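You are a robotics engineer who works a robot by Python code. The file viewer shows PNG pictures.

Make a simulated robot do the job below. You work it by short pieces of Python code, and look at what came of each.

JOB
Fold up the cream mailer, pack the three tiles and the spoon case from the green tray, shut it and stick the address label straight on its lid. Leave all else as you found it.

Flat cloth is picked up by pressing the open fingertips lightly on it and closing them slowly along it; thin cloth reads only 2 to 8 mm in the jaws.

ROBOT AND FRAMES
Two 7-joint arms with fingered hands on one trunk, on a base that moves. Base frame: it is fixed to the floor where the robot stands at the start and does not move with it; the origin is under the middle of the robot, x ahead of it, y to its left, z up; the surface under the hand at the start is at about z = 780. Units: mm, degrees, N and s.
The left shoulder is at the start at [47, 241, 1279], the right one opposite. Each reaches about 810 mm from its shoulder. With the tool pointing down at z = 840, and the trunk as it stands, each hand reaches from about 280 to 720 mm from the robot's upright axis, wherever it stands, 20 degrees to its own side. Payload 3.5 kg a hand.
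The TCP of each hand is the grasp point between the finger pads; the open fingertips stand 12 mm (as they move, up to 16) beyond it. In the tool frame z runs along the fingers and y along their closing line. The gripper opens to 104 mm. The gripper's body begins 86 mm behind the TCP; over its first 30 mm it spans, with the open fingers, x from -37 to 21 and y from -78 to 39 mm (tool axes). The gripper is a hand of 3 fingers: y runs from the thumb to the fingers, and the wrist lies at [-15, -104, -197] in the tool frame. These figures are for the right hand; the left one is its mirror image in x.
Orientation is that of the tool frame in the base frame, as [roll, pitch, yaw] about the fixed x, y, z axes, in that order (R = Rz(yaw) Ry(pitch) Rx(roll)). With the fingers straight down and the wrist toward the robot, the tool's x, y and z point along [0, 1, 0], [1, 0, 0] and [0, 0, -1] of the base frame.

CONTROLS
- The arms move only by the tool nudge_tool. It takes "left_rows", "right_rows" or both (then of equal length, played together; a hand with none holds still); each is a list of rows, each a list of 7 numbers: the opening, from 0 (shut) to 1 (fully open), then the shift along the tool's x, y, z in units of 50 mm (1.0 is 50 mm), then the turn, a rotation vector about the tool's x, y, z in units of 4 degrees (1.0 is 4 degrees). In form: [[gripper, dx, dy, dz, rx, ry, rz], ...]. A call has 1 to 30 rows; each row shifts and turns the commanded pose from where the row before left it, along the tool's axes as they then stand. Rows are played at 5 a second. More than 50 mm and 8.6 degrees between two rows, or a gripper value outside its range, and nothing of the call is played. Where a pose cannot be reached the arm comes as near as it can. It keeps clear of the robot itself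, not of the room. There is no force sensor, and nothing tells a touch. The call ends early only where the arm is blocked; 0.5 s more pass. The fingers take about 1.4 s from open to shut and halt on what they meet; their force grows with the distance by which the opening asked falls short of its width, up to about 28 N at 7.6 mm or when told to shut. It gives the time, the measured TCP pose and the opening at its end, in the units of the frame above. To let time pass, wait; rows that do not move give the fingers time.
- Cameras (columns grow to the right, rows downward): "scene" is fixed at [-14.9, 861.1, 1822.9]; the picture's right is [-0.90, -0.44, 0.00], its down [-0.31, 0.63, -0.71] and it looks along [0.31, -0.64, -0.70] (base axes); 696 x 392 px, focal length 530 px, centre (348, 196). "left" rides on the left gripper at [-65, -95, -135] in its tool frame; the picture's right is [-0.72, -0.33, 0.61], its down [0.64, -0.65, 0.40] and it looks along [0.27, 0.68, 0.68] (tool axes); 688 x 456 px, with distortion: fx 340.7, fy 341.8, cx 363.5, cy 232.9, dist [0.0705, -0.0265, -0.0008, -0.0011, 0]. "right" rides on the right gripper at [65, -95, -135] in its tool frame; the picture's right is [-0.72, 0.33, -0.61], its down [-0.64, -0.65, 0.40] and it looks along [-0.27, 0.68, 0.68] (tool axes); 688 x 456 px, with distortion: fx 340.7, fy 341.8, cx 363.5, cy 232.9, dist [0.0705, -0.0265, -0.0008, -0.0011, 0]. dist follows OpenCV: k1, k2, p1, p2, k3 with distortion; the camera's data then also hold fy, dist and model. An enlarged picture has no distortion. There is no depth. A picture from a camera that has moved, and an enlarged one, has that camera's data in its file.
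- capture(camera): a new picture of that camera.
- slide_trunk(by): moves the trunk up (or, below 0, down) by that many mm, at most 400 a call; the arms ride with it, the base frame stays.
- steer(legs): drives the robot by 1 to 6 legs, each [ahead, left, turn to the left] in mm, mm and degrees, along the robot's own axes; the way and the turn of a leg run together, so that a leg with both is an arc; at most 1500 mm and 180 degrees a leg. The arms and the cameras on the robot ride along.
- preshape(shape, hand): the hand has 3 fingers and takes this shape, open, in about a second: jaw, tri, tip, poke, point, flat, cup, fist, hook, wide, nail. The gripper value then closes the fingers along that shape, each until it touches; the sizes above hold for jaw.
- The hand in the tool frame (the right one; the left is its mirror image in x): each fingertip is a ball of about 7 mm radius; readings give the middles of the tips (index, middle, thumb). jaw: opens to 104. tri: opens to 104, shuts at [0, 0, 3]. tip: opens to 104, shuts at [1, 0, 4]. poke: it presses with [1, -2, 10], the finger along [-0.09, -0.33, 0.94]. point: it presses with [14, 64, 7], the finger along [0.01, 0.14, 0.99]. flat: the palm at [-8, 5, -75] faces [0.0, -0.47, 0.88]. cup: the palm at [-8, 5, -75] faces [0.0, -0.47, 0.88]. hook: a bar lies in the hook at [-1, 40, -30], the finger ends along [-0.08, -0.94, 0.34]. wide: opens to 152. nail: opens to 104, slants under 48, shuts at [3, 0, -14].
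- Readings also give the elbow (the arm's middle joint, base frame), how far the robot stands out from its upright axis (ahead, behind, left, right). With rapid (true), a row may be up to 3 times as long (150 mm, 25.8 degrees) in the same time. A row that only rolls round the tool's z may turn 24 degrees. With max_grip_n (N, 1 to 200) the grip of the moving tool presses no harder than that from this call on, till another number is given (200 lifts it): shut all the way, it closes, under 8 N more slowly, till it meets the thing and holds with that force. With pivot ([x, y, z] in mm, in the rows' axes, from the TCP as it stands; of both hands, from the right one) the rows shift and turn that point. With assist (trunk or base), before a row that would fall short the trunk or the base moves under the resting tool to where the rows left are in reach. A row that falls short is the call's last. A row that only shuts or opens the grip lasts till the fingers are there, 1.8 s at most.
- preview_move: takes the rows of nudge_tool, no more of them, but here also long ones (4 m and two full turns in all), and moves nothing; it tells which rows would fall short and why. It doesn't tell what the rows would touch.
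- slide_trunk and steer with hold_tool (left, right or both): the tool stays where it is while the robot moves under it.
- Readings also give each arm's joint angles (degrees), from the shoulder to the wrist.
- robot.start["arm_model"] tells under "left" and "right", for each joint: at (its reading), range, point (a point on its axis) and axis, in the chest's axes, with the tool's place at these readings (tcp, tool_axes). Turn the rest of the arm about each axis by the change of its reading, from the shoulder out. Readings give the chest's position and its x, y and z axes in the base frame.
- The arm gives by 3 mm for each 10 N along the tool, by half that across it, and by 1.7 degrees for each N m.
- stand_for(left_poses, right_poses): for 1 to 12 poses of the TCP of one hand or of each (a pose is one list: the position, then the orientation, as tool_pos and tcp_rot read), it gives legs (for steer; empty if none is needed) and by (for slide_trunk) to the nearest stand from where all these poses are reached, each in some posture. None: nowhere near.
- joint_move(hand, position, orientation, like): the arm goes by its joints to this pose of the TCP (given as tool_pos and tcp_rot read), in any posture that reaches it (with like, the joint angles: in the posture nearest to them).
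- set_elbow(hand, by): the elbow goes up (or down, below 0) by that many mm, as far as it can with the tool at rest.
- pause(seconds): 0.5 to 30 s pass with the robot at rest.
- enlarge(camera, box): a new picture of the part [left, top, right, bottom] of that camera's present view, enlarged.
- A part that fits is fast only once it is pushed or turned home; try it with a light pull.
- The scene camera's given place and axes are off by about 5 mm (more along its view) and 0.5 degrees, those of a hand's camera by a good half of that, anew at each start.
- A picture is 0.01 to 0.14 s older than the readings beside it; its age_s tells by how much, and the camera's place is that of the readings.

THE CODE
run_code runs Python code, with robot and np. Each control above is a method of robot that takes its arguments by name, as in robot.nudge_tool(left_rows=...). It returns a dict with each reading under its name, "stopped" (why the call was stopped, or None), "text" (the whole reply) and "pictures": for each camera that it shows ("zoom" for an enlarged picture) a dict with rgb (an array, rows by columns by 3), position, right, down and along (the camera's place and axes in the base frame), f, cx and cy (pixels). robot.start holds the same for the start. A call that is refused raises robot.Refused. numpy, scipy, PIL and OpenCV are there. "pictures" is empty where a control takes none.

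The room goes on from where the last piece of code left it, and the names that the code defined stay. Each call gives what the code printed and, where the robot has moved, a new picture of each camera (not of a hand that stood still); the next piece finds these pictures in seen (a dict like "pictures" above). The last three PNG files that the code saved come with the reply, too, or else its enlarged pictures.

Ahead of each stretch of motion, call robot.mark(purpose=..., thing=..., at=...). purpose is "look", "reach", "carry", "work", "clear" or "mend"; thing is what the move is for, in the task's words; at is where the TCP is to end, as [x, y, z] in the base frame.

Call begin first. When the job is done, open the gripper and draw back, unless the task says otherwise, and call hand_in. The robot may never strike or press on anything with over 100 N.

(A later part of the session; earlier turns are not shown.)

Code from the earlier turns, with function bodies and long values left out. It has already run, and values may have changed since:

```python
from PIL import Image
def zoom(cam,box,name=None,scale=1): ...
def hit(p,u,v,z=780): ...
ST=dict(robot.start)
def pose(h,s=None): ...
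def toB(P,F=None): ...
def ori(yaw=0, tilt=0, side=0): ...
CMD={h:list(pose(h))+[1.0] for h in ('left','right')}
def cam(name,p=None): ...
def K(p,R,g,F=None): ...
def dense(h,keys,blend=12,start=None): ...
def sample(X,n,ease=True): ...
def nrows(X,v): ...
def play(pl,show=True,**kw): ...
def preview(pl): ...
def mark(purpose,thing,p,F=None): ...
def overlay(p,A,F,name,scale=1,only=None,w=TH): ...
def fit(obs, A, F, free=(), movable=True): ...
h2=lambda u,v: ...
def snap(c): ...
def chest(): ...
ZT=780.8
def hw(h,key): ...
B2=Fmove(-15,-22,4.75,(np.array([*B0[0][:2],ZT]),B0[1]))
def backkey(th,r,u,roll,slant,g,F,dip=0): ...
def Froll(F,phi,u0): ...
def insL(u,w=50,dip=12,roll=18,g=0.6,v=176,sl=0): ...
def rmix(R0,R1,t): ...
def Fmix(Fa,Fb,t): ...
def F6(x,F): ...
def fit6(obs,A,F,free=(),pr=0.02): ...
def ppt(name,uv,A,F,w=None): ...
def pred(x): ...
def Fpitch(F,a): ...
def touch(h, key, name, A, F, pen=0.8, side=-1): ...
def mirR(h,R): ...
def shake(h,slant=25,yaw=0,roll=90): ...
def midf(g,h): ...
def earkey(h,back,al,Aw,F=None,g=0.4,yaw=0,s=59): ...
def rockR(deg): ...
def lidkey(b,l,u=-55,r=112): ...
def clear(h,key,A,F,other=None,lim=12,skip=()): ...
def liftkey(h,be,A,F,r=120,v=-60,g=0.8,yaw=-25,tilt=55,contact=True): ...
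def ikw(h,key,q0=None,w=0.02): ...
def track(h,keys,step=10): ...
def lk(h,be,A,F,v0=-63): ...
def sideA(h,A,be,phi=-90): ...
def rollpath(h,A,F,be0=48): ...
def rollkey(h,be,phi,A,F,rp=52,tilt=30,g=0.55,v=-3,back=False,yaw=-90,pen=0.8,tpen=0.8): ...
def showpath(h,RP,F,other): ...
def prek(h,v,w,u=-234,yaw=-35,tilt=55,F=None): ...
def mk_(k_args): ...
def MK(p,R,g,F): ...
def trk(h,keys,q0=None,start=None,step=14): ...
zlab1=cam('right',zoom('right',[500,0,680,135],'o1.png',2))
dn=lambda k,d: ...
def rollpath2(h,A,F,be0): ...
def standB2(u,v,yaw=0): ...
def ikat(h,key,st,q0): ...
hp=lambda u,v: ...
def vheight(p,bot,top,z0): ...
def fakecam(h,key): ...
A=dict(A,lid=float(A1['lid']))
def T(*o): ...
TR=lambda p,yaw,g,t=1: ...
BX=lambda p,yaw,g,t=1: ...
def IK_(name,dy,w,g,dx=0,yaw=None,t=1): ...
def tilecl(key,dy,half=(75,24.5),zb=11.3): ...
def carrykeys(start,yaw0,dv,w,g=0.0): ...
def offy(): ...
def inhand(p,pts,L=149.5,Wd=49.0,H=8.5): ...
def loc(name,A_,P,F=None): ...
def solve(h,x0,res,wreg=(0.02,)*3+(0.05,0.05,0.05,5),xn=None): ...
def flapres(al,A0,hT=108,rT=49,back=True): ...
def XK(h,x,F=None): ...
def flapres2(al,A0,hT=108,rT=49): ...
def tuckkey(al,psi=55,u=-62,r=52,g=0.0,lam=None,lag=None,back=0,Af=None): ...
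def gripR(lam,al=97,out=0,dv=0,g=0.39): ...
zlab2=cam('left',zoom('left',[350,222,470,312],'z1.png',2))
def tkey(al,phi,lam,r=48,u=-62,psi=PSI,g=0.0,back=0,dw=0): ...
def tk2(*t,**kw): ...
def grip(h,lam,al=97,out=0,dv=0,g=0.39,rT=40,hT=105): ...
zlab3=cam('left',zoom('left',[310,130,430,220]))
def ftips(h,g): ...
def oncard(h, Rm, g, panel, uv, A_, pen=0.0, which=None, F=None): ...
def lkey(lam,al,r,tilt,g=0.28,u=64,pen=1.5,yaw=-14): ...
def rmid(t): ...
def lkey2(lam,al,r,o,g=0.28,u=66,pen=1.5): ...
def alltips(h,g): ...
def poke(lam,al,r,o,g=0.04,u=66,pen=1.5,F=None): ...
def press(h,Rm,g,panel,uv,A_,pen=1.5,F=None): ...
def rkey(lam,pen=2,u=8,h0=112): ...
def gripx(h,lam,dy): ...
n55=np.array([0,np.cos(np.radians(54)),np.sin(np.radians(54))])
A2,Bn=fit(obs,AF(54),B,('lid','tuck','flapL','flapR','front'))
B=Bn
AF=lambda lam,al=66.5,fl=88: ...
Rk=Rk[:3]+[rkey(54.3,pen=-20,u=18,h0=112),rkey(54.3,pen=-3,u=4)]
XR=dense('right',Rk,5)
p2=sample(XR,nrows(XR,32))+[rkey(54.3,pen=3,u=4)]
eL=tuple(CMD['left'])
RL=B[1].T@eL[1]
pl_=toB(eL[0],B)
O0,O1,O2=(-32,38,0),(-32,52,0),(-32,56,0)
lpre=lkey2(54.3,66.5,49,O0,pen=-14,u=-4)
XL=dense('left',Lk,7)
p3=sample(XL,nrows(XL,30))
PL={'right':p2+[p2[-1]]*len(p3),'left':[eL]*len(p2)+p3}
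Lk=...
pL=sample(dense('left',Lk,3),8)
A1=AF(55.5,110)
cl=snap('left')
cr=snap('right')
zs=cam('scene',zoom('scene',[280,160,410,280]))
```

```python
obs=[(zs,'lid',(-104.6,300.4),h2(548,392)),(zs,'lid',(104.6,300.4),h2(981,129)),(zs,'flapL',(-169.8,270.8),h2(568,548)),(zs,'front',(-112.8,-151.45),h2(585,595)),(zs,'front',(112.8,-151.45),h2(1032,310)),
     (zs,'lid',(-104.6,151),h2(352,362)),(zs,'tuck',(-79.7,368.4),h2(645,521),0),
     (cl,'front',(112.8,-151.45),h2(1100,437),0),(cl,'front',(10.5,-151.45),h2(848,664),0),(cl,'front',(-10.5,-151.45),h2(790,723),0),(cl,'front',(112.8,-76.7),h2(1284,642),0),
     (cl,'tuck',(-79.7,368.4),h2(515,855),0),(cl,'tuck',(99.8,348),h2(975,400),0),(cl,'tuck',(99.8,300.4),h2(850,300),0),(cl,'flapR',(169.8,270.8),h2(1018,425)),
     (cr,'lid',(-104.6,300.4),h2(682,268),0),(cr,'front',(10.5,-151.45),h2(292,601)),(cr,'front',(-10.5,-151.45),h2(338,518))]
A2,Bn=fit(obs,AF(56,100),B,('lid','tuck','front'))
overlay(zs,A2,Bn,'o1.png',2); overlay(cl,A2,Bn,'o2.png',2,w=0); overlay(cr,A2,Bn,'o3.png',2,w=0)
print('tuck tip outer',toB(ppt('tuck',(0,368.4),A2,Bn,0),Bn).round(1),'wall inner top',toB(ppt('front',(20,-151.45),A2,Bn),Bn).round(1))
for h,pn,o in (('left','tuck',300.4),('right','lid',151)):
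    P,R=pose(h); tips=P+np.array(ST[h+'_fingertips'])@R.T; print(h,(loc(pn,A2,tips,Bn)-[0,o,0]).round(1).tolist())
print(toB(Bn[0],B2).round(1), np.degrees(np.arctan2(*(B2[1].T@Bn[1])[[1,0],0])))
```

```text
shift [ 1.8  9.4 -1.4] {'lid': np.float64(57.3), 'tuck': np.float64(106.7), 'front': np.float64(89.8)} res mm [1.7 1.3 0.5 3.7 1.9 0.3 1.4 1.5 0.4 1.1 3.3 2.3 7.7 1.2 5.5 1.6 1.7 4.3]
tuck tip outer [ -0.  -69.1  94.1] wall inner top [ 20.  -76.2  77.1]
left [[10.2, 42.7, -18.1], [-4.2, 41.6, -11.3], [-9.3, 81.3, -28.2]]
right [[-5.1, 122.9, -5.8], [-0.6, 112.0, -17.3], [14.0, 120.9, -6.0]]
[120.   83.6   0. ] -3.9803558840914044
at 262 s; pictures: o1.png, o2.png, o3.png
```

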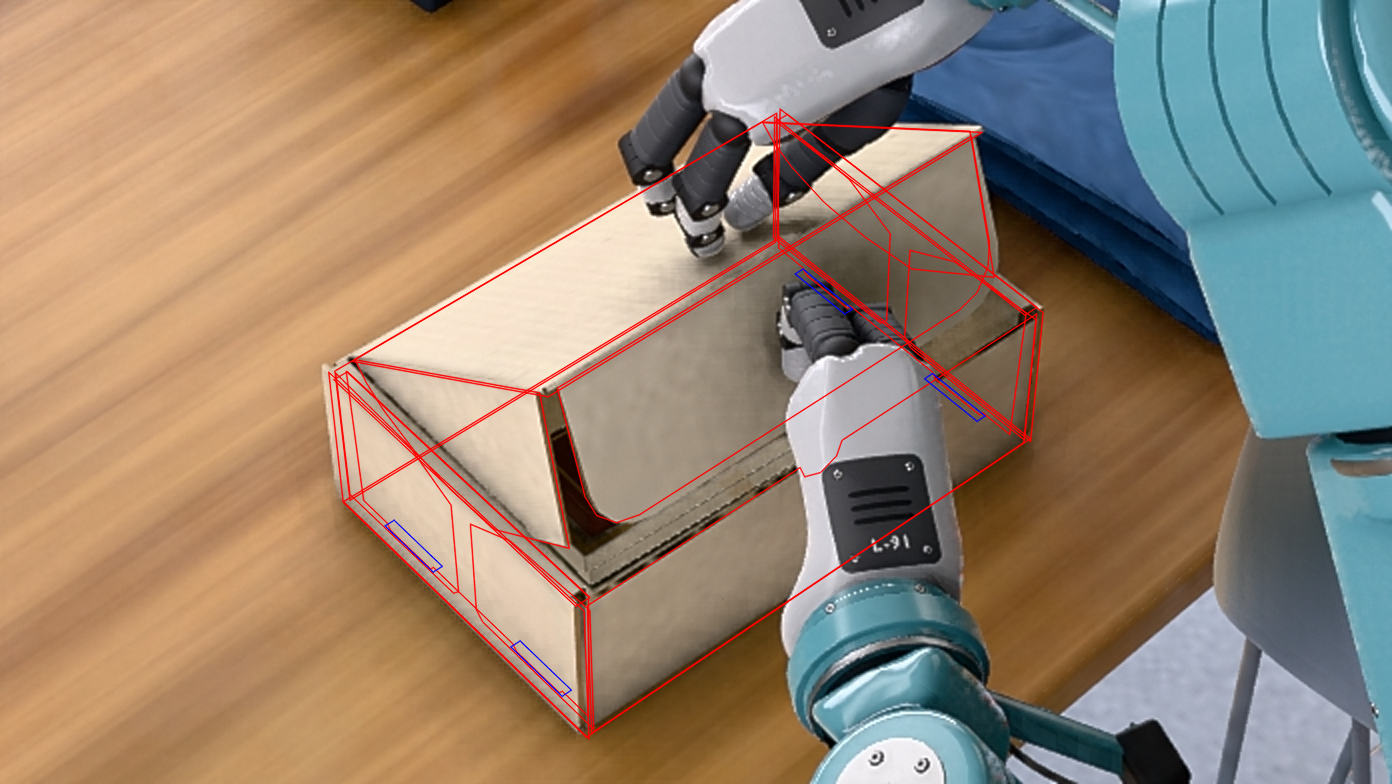

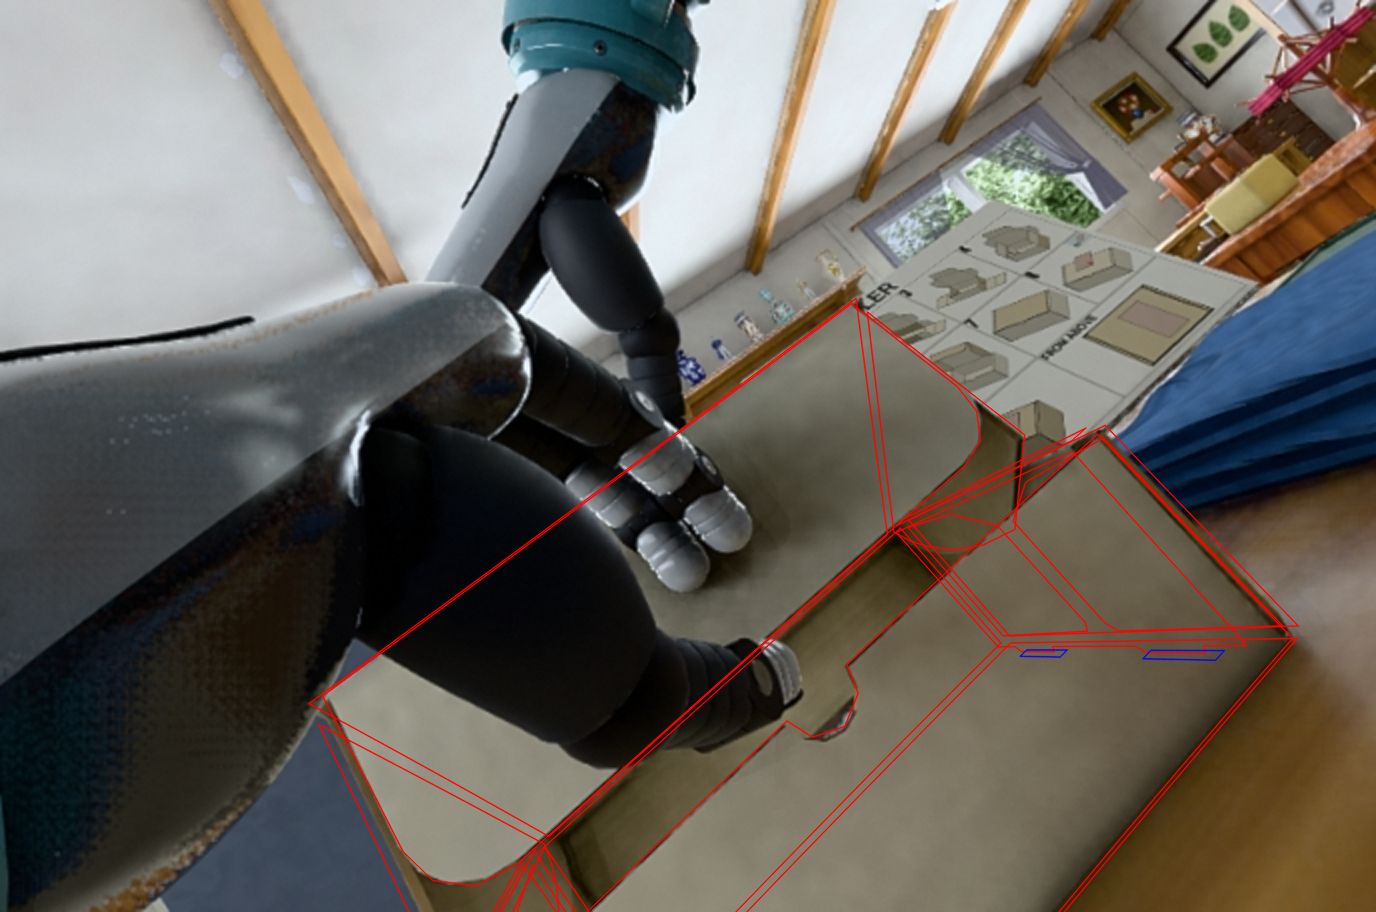

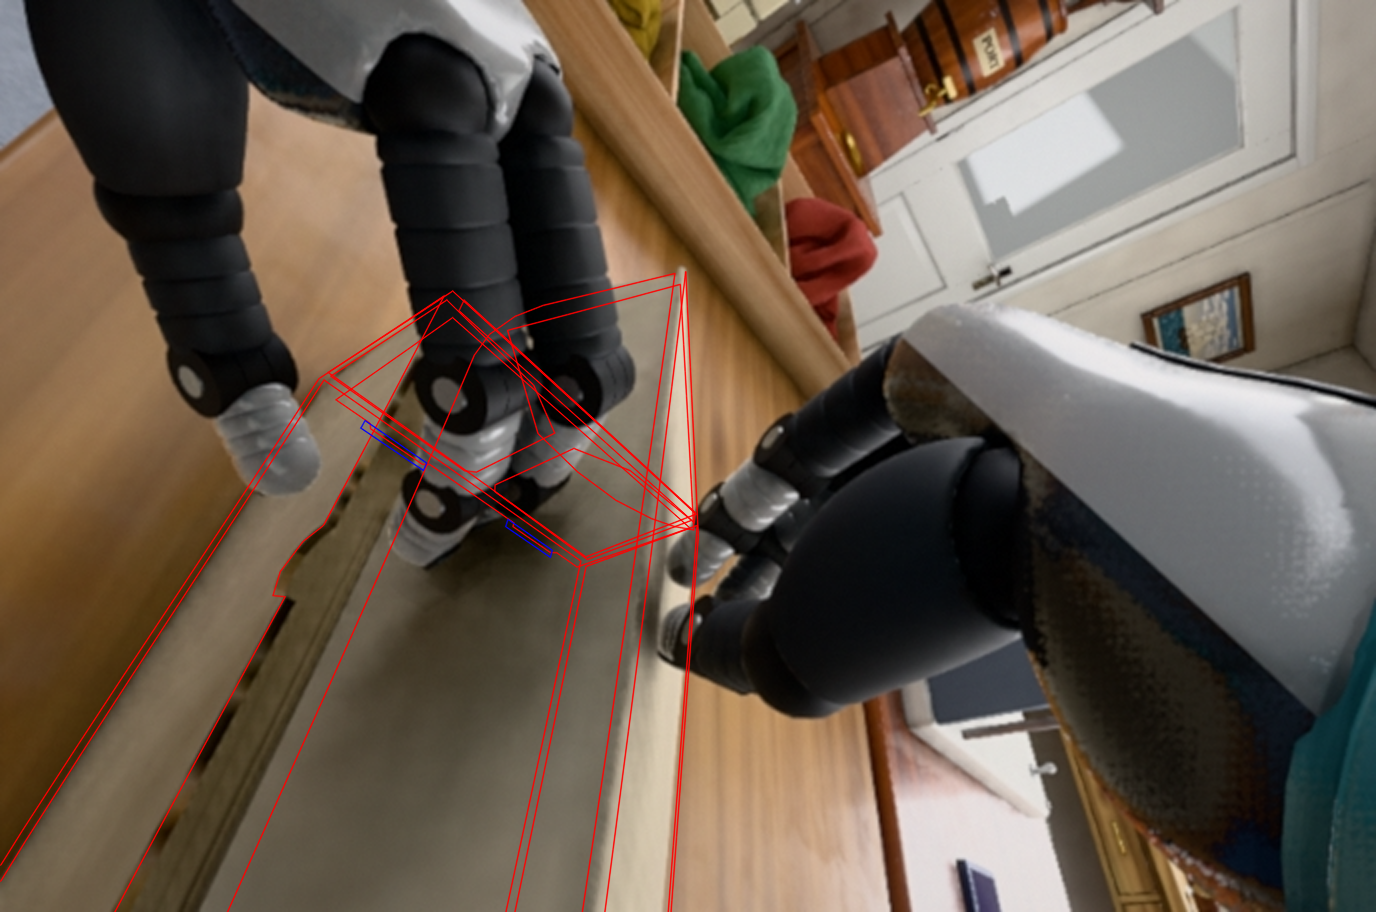

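```python
zr=cam('right',zoom('right',[30,220,340,456])); zs2=cam('scene',zoom('scene',[305,215,365,265]))
overlay(zr,A2,Bn,'o1.png',2,only=['tuck','front'],w=0); overlay(zs2,A2,Bn,'o2.png',2,only=['tuck','front','flapL'],w=0)
P,R=pose('left'); print(clear('left',(P,R,0.265),A2,Bn,lim=12))
print(toB(zr['position'],Bn).round(),toB(cl['position'],Bn).round())
```

```text
ftip-tuck:3 fing-tuck:5
[  95. -142.  247.] [ -28. -259.  113.]
at 262 s; pictures: o1.png, o2.png
```

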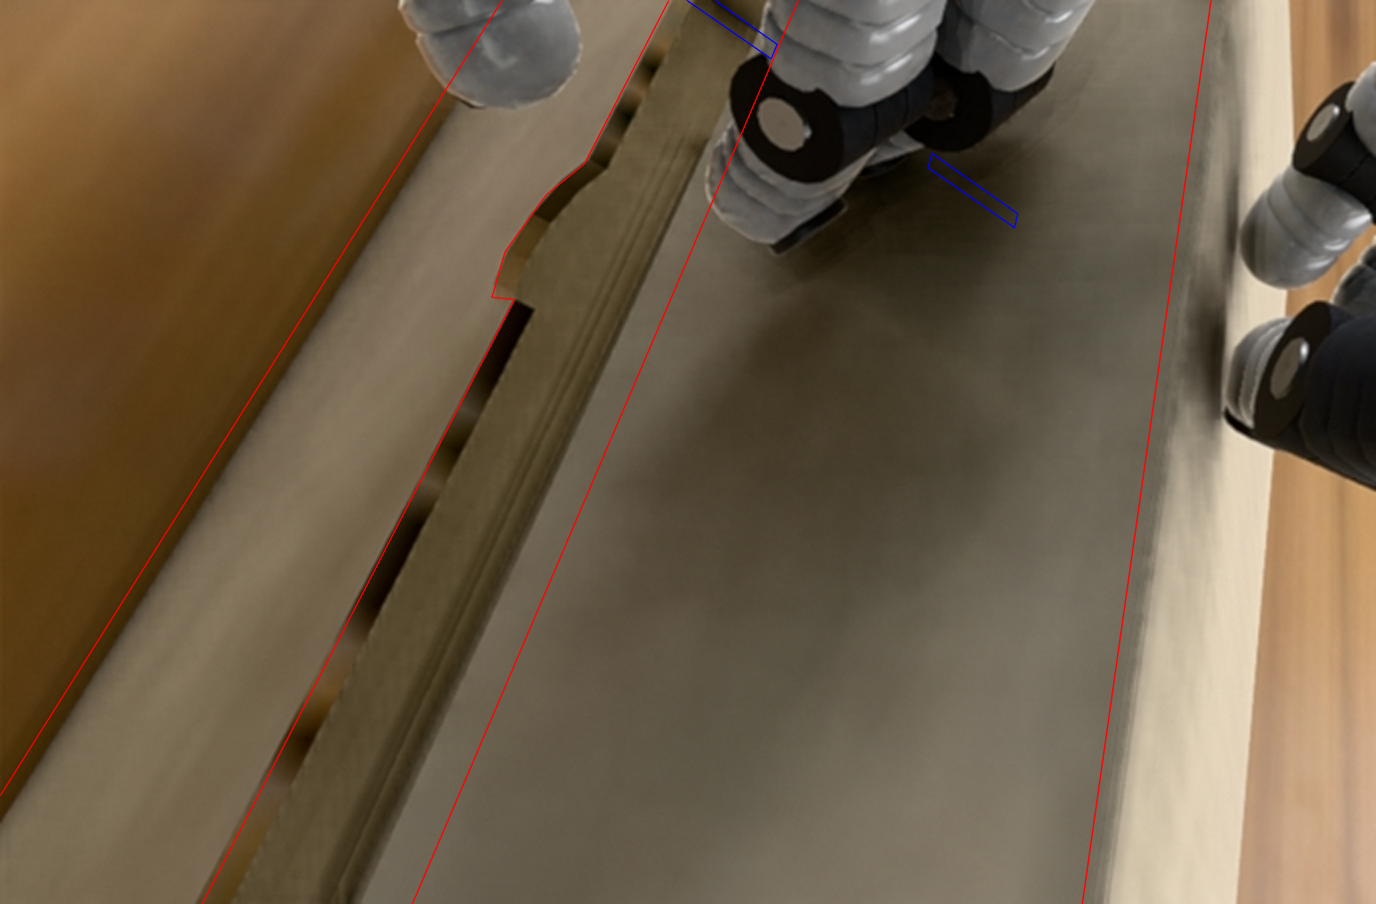

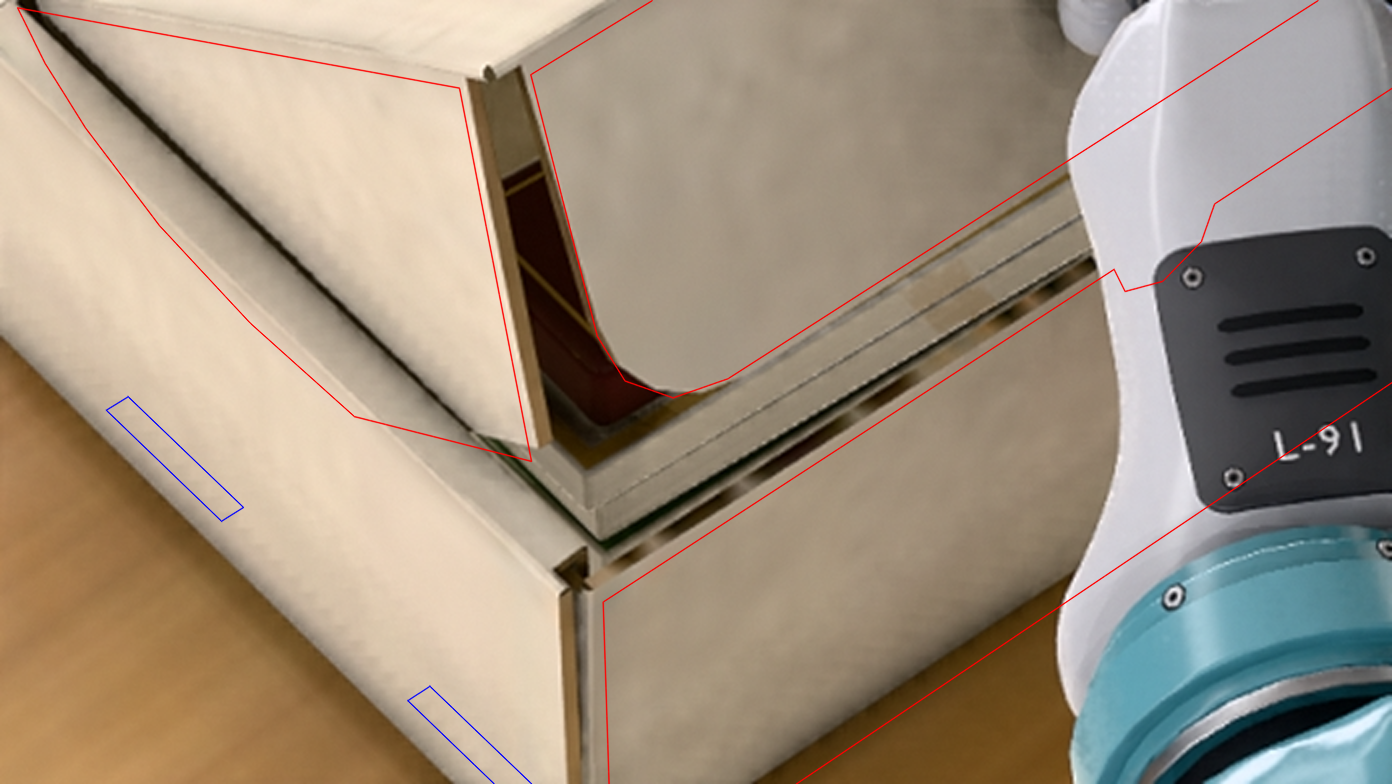

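```python
Bprev=B; B=Bn; A['front']=89.8
RPn=B[1].T@CMD['right'][1]
def rkey(lam,pen=2.5,u=2.5,h0=118.6): return press('right',RPn,0.04,'lid',(u,151+h0-7*np.radians(lam-57.3)),AF(lam),pen)
print(toB(rkey(57.3)[0],B).round(1),toB(CMD['right'][0],B).round(1))
lk=lambda lam,al,r,t:lkey2(lam,al,r,(-30.6,t,0),u=-4.2,pen=0.4)
print(toB(lk(57.3,102.7,42.5,52)[0],B).round(1),toB(CMD['left'][0],B).round(1))
S=[(59,105,40.5,53),(60.5,107.5,39,53.5),(62,109,37.5,54)]
for s in S: print(s,toB(lk(*s)[0],B).round(1),toB(ppt('tuck',(0,368.4),AF(*s[:2]),B,0),B).round(1),clear('left',lk(*s),AF(*s[:2]),B,rkey(s[0]),lim=12))
pl={'left':sample(dense('left',[lk(*s) for s in S],1),4),'right':sample(dense('right',[rkey(s[0]) for s in S],1),4)}
mark('work','lid of the mailer',toB(pl['right'][-1][0],B),B)
play(pl)
A1=AF(62,109)
zr=cam('right',zoom('right',[30,220,340,456])); zs2=cam('scene',zoom('scene',[280,180,400,280])); cl=snap('left')
overlay(zr,A1,B,'o1.png',2,only=['tuck','front'],w=0); overlay(zs2,A1,B,'o2.png',2,only=['tuck','front','flapL','lid'],w=0); overlay(cl,A1,B,'o3.png',2,only=['tuck','front'],w=0)
```

```text
[  5.1 -18.6 153.9] [  5.2 -18.8 154.6]
[ -3.1 -90.6 107.4] [ -3.  -89.5 109.6]
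(59, 105, 40.5, 53) [ -3.  -89.6 103.8] [ -0.  -71.5  90.4] ftip-tuck:0 fing-tuck:2
(60.5, 107.5, 39, 53.5) [ -2.9 -88.6 100.4] [  0.  -69.   85.7] ftip-tuck:0 fing-tuck:1 ttip-front:11
(62, 109, 37.5, 54) [ -2.9 -88.2  97.5] [  0.  -67.4  81.5] ftip-tuck:0 fing-tuck:1 fing-lid:11 ttip-front:11
left B [ -2.  -89.2  99.1] err [ 0.9 -1.   1.6] rerr [ 0.  -0.   0.4] w 28.5 q [-37, 9, 2, 110, 129, -39, -127] tips [[-5.9, 21.2, 3.8], [10.9, 22.1, 5.3], [0.4, -22.7, 2.8]]
right B [  5.1 -22.2 147.1] err [0.1 1.8 1.6] rerr [ 0.2  0.1 -0.2] w 4.1 q [56, 10, -90, 107, 16, -56, 29] tips [[5.7, 8.9, 3.8], [-10.8, 9.0, 4.7], [0.3, -9.6, 2.5]]
t 263.2 chest [ 166. -348.  500.]
at 263 s; pictures: scene, right, left, o1.png, o2.png, o3.png
```

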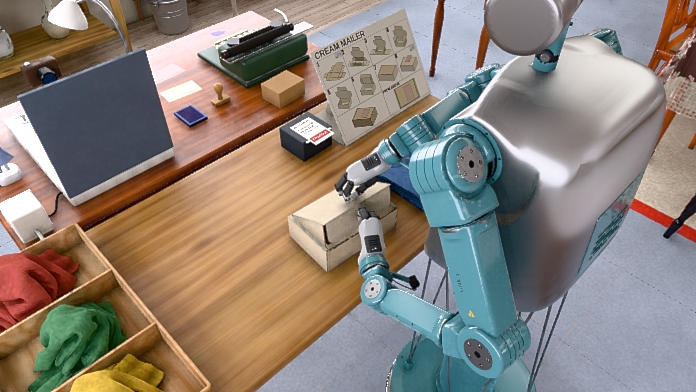

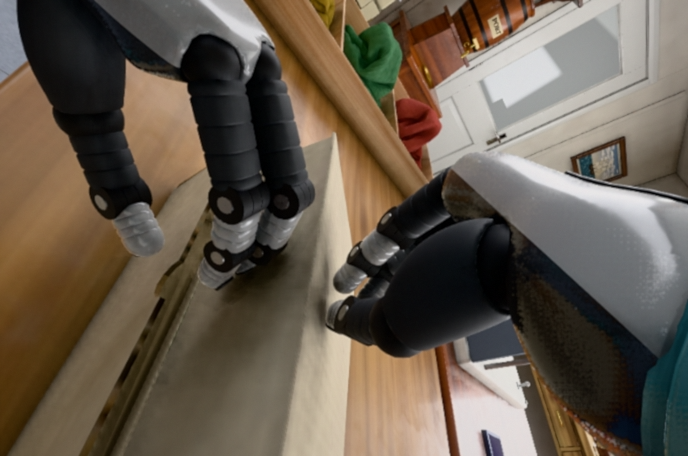

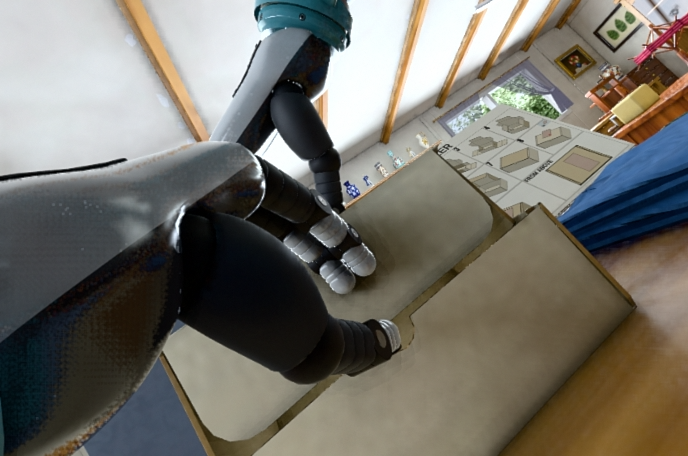

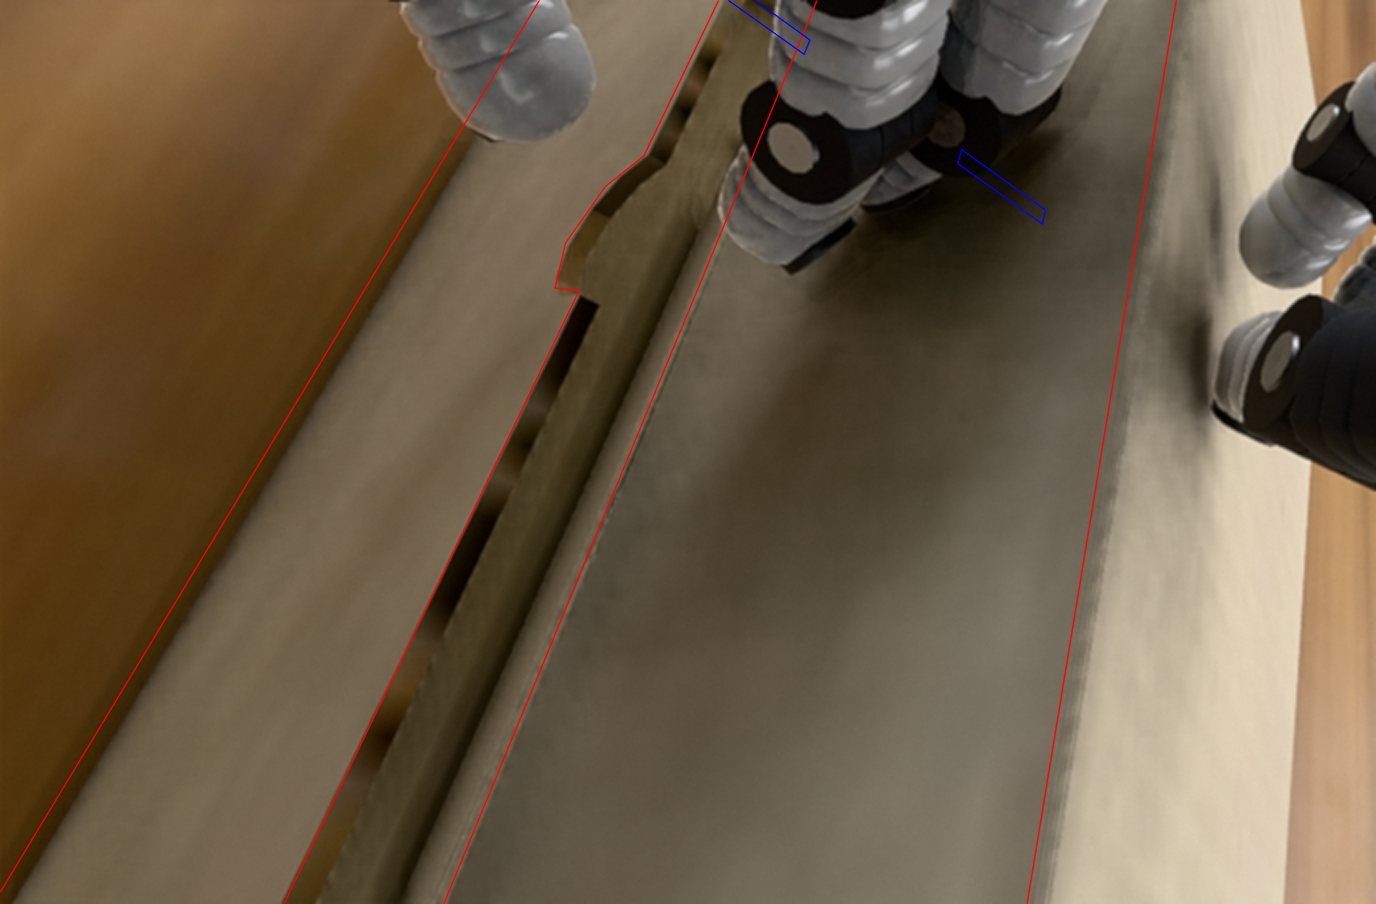

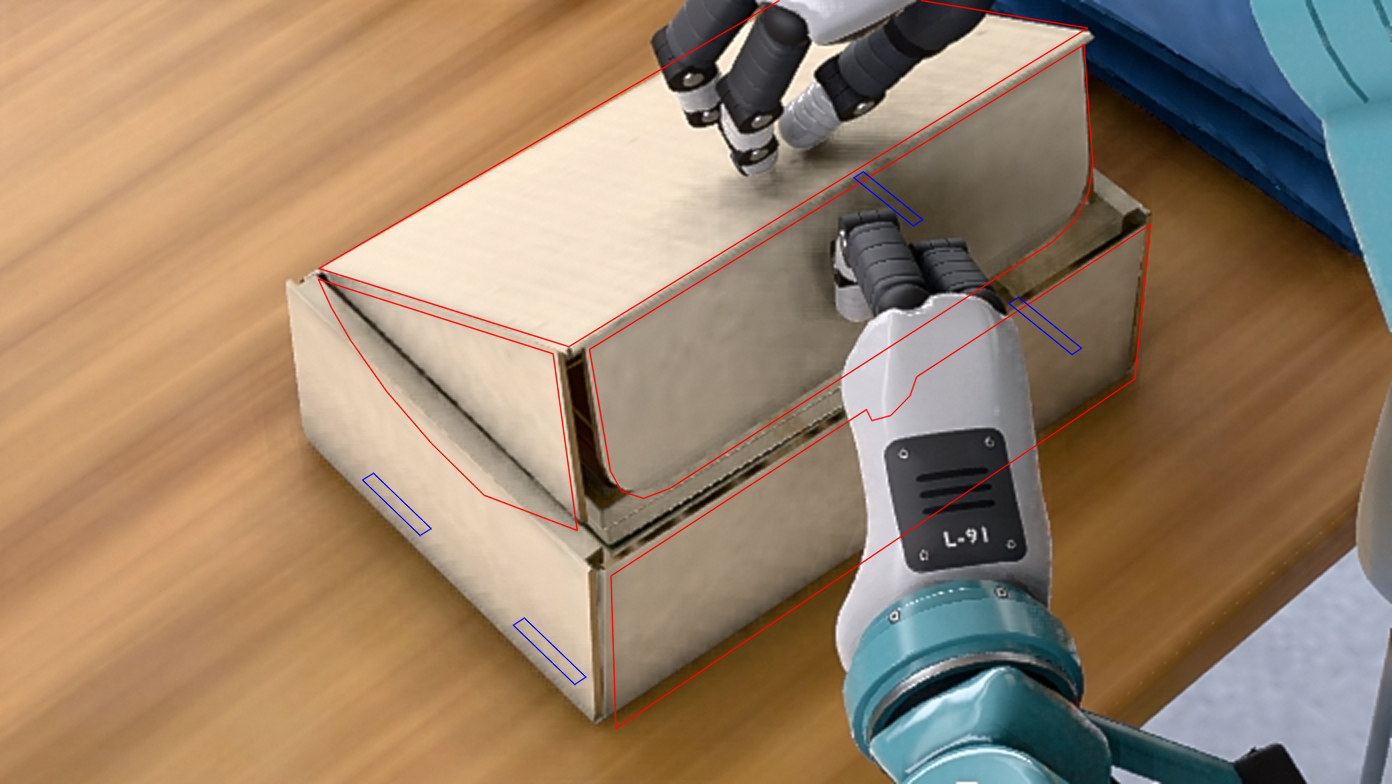

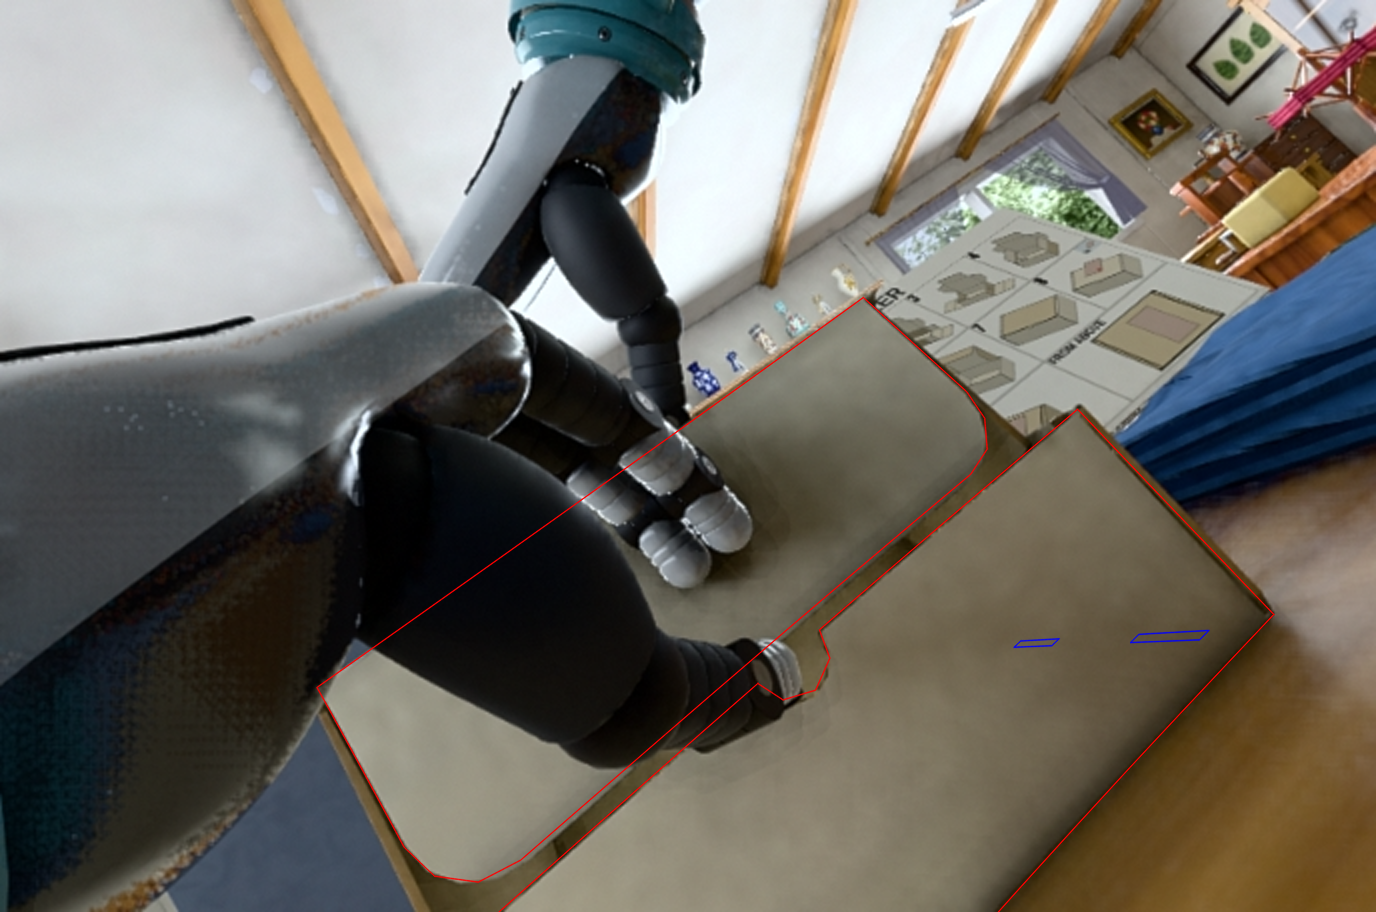

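```python
S=[(64.5,108.5,36,55),(67,107.5,34.5,55.5),(69.5,106,33,56)]
pL=sample(dense('left',[lk(*s) for s in S],1),4); pR=sample(dense('right',[rkey(s[0]) for s in S],1),4)
e=pL[-1]; pe=toB(e[0],B); Re=B[1].T@e[1]
Lk=[K(pe+[-3,-14,1],Re,0.28,B),K(pe+[-30,-28,14],rmix(Re,ori(-45,50,0),0.4),0.28,B)]
pL2=sample(dense('left',Lk,3,start=e),6); pR2=[pR[-1]]*2+sample(dense('right',[rkey(l) for l in (73,78)],1,start=pR[-1]),4)
pl={'left':pL+pL2,'right':pR+pR2}; preview(pl)
for a in pl['left'][3:]: print(toB(a[0],B).round(),clear('left',a,AF(69.5,106),B,lim=10))
mark('work','lid of the mailer',toB(pl['right'][-1][0],B),B)
play(pl)
A1=AF(78,97.5)
cr=snap('right'); zs2=cam('scene',zoom('scene',[280,180,400,280])); cl=snap('left')
overlay(cr,A1,B,'o1.png',2,only=['tuck','front','lid'],w=0); overlay(zs2,A1,B,'o2.png',2,only=['tuck','front','flapL','lid'],w=0); overlay(cl,A1,B,'o3.png',2,only=['tuck','front'],w=0)
```

```text
10 every row is in reach
left fingertips at the last pose, as now bent (base frame): [[304.0, 91.0, 893.0], [319.0, 99.0, 893.0], [296.0, 117.0, 859.0]]
right fingertips at the last pose, as now bent (base frame): [[366.0, 53.0, 891.0], [379.0, 42.0, 895.0], [359.0, 34.0, 889.0]]
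[ -3. -93.  83.] fing-tuck:0 ftip-tuck:0 fing-lid:8
[ -3. -96.  83.] fing-tuck:3 ftip-tuck:3
[  -5. -104.   84.] 
[ -13. -111.   87.] 
[ -22. -115.   92.] 
[ -30. -119.   95.] 
[ -33. -121.   97.] 
left B [ -32.2 -120.3   97.6] err [0.4 0.4 1. ] rerr [ 0.1 -0.   0.1] w 30.3 q [-40, 15, 6, 109, 133, -47, -125] tips [[-5.9, 21.2, 3.8], [10.7, 22.3, 4.5], [0.4, -22.7, 2.8]]
right B [  5.  -35.9 113.9] err [-0.1  1.  -0.6] rerr [-0.   0.  -0.1] w 5.4 q [53, 10, -93, 104, 10, -54, 31] tips [[5.7, 8.9, 3.8], [-10.8, 9.0, 4.7], [0.9, -10.7, 2.8]]
t 265.7 chest [ 166. -348.  500.]
at 266 s; pictures: scene, right, left, o1.png, o2.png, o3.png
```

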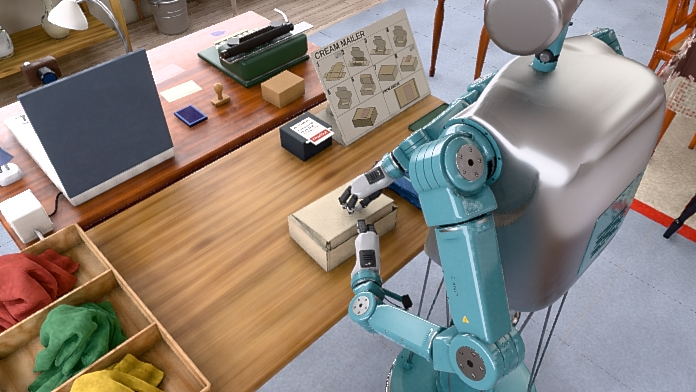

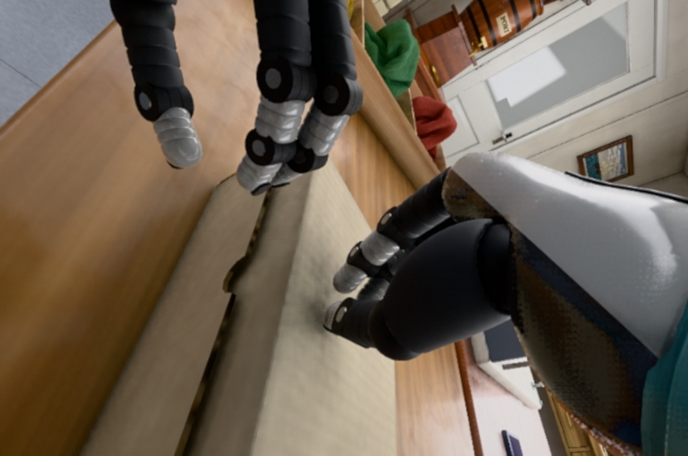

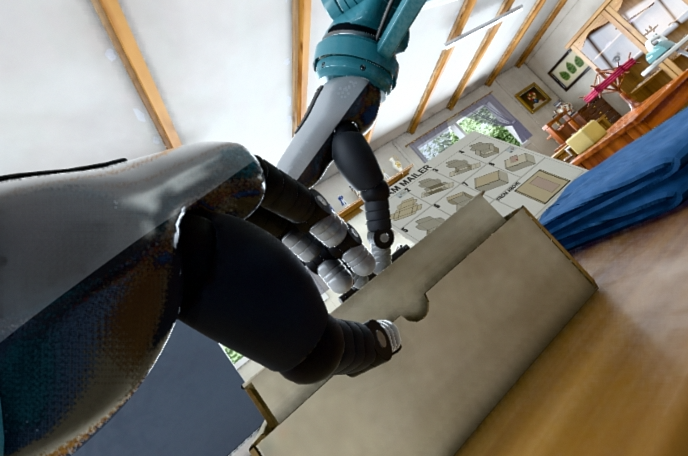

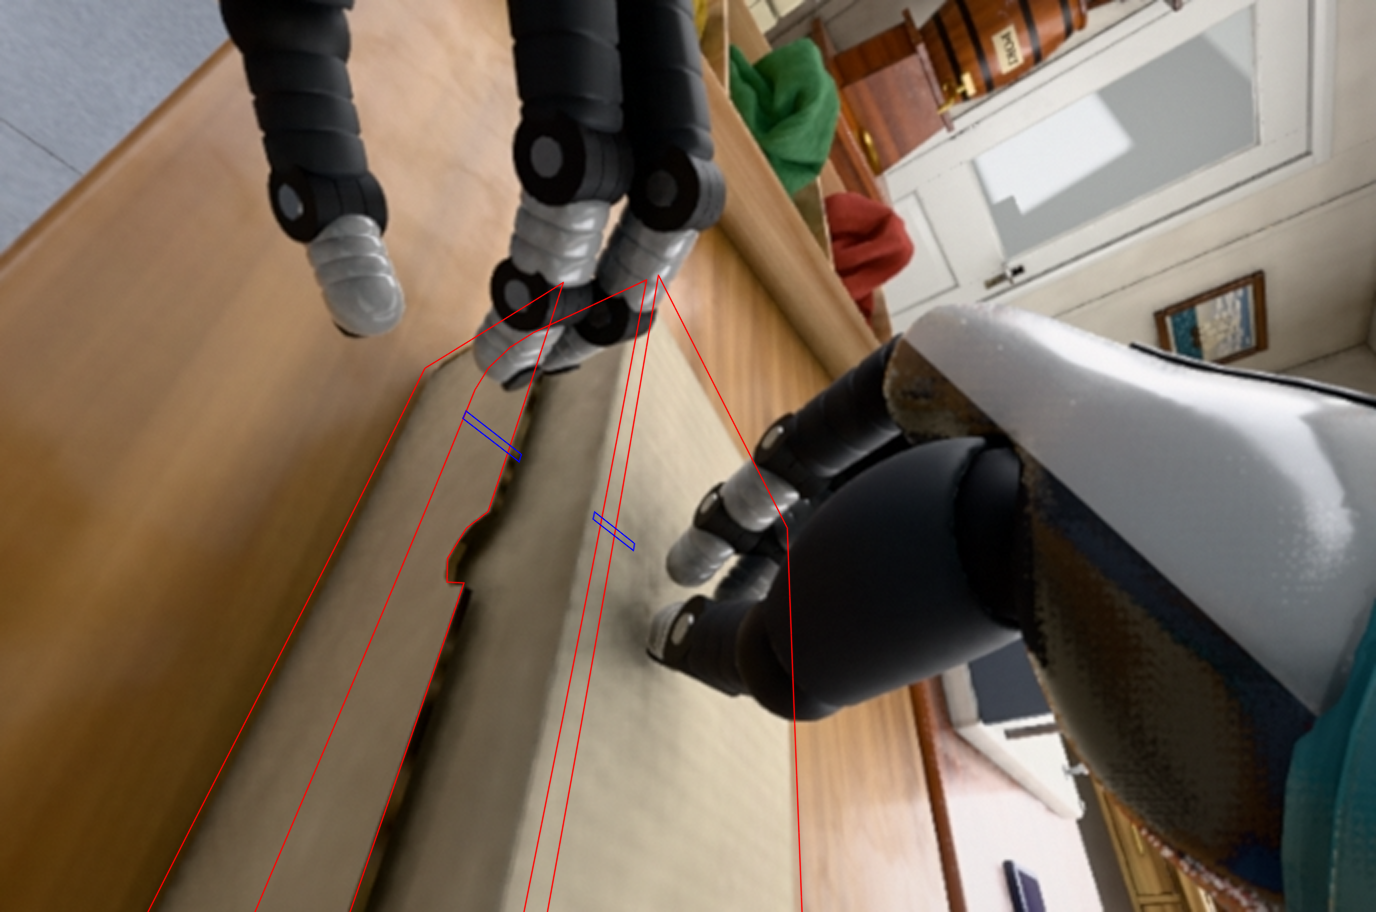

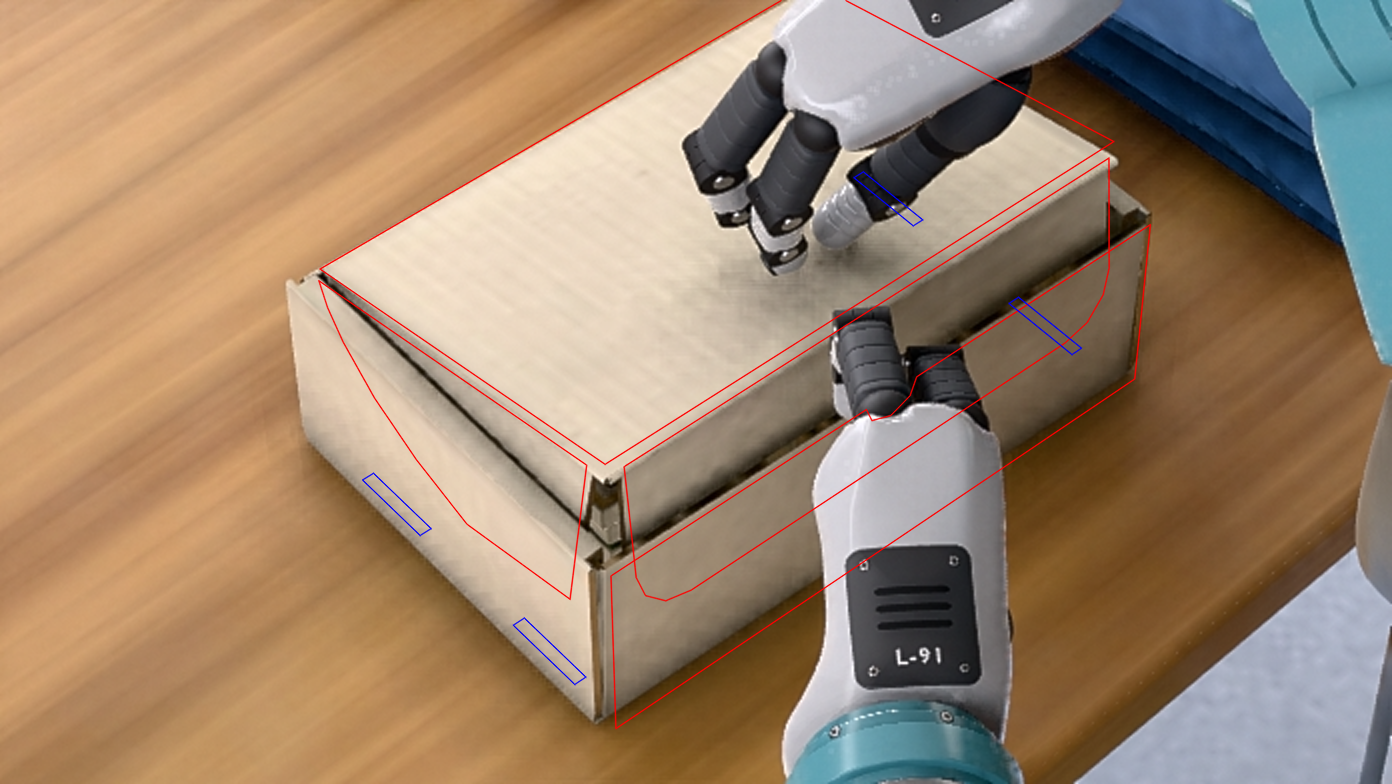

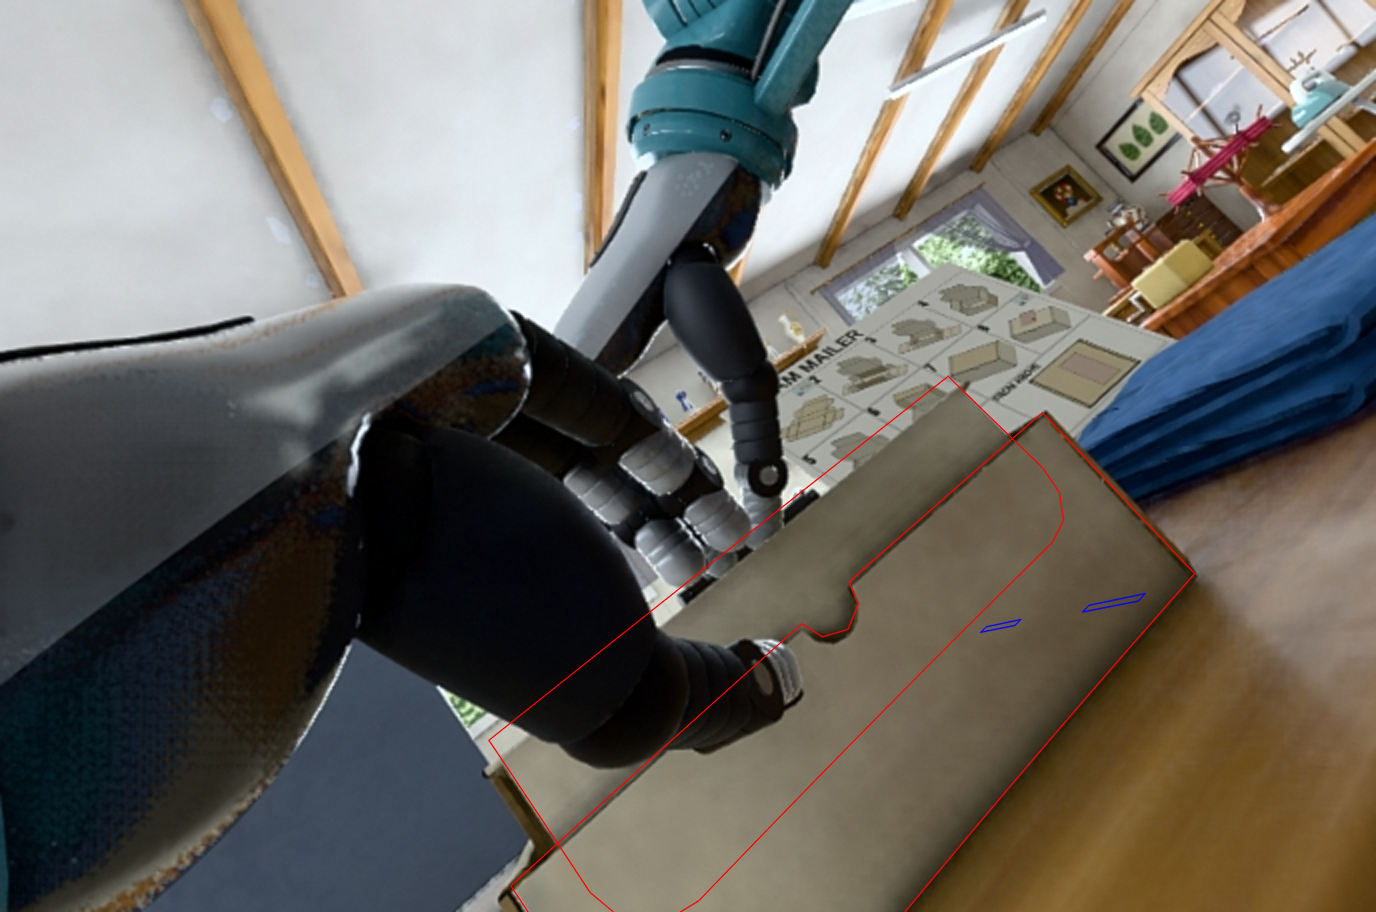

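```python
def hz(p,u,v,w): return toB(hit(p,*h2(u,v),ZT+w),B2).round(1)
for nm,(u,v) in dict(barL_back=(560,554),barL_front=(577,592),barR_back=(1030,546),barR_front=(1051,581),topNL=(505,545),topNR=(1058,540),topFL=(283,107),topFR=(795,133)).items():
    try: print(nm,hz(zlab2,u,v,74.5))
    except Exception as ex: print(ex); break
Image.fromarray(zlab3['rgb']).resize((1376,int(zlab3['rgb'].shape[0]*2)),Image.LANCZOS).save('z1.png')
Image.fromarray(zlab1['rgb']).resize((1376,int(zlab1['rgb'].shape[0]*2)),Image.LANCZOS).save('z2.png')
zcard4=cam('left',zoom('left',[500,160,590,215],'z3.png',2))
print({k:v for k,v in ST.items() if 'out' in k or 'ahead' in k or 'stand' in k or 'chest' in k or 'trunk' in k})
```

```text
barL_back [241.8 367.8  74.5]
barL_front [241.4 359.8  74.5]
barR_back [341.9 369.7  74.5]
barR_front [341.7 361.6  74.5]
topNL [232.1 369.7  74.5]
topNR [349.3 371.1  74.5]
topFL [230.7 474.9  74.5]
topFR [348.2 478.1  74.5]
{'trunk travel left (down, up)': [-375.0, 380.0], 'stands out': [376.0, 240.0, 395.0, 316.0], 'chest position': [14.6, 15.2, 1280.8], 'chest axes': [[0.9414, -0.3286, -0.0754], [0.3296, 0.9441, 0.0001], [0.0712, -0.0249, 0.9972]], "left joints allow a turn about the tool's z of": [280.0, -110.0], "right joints allow a turn about the tool's z of": [60.0, -50.0]}
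at 266 s; pictures: z1.png, z2.png, z3.png
```

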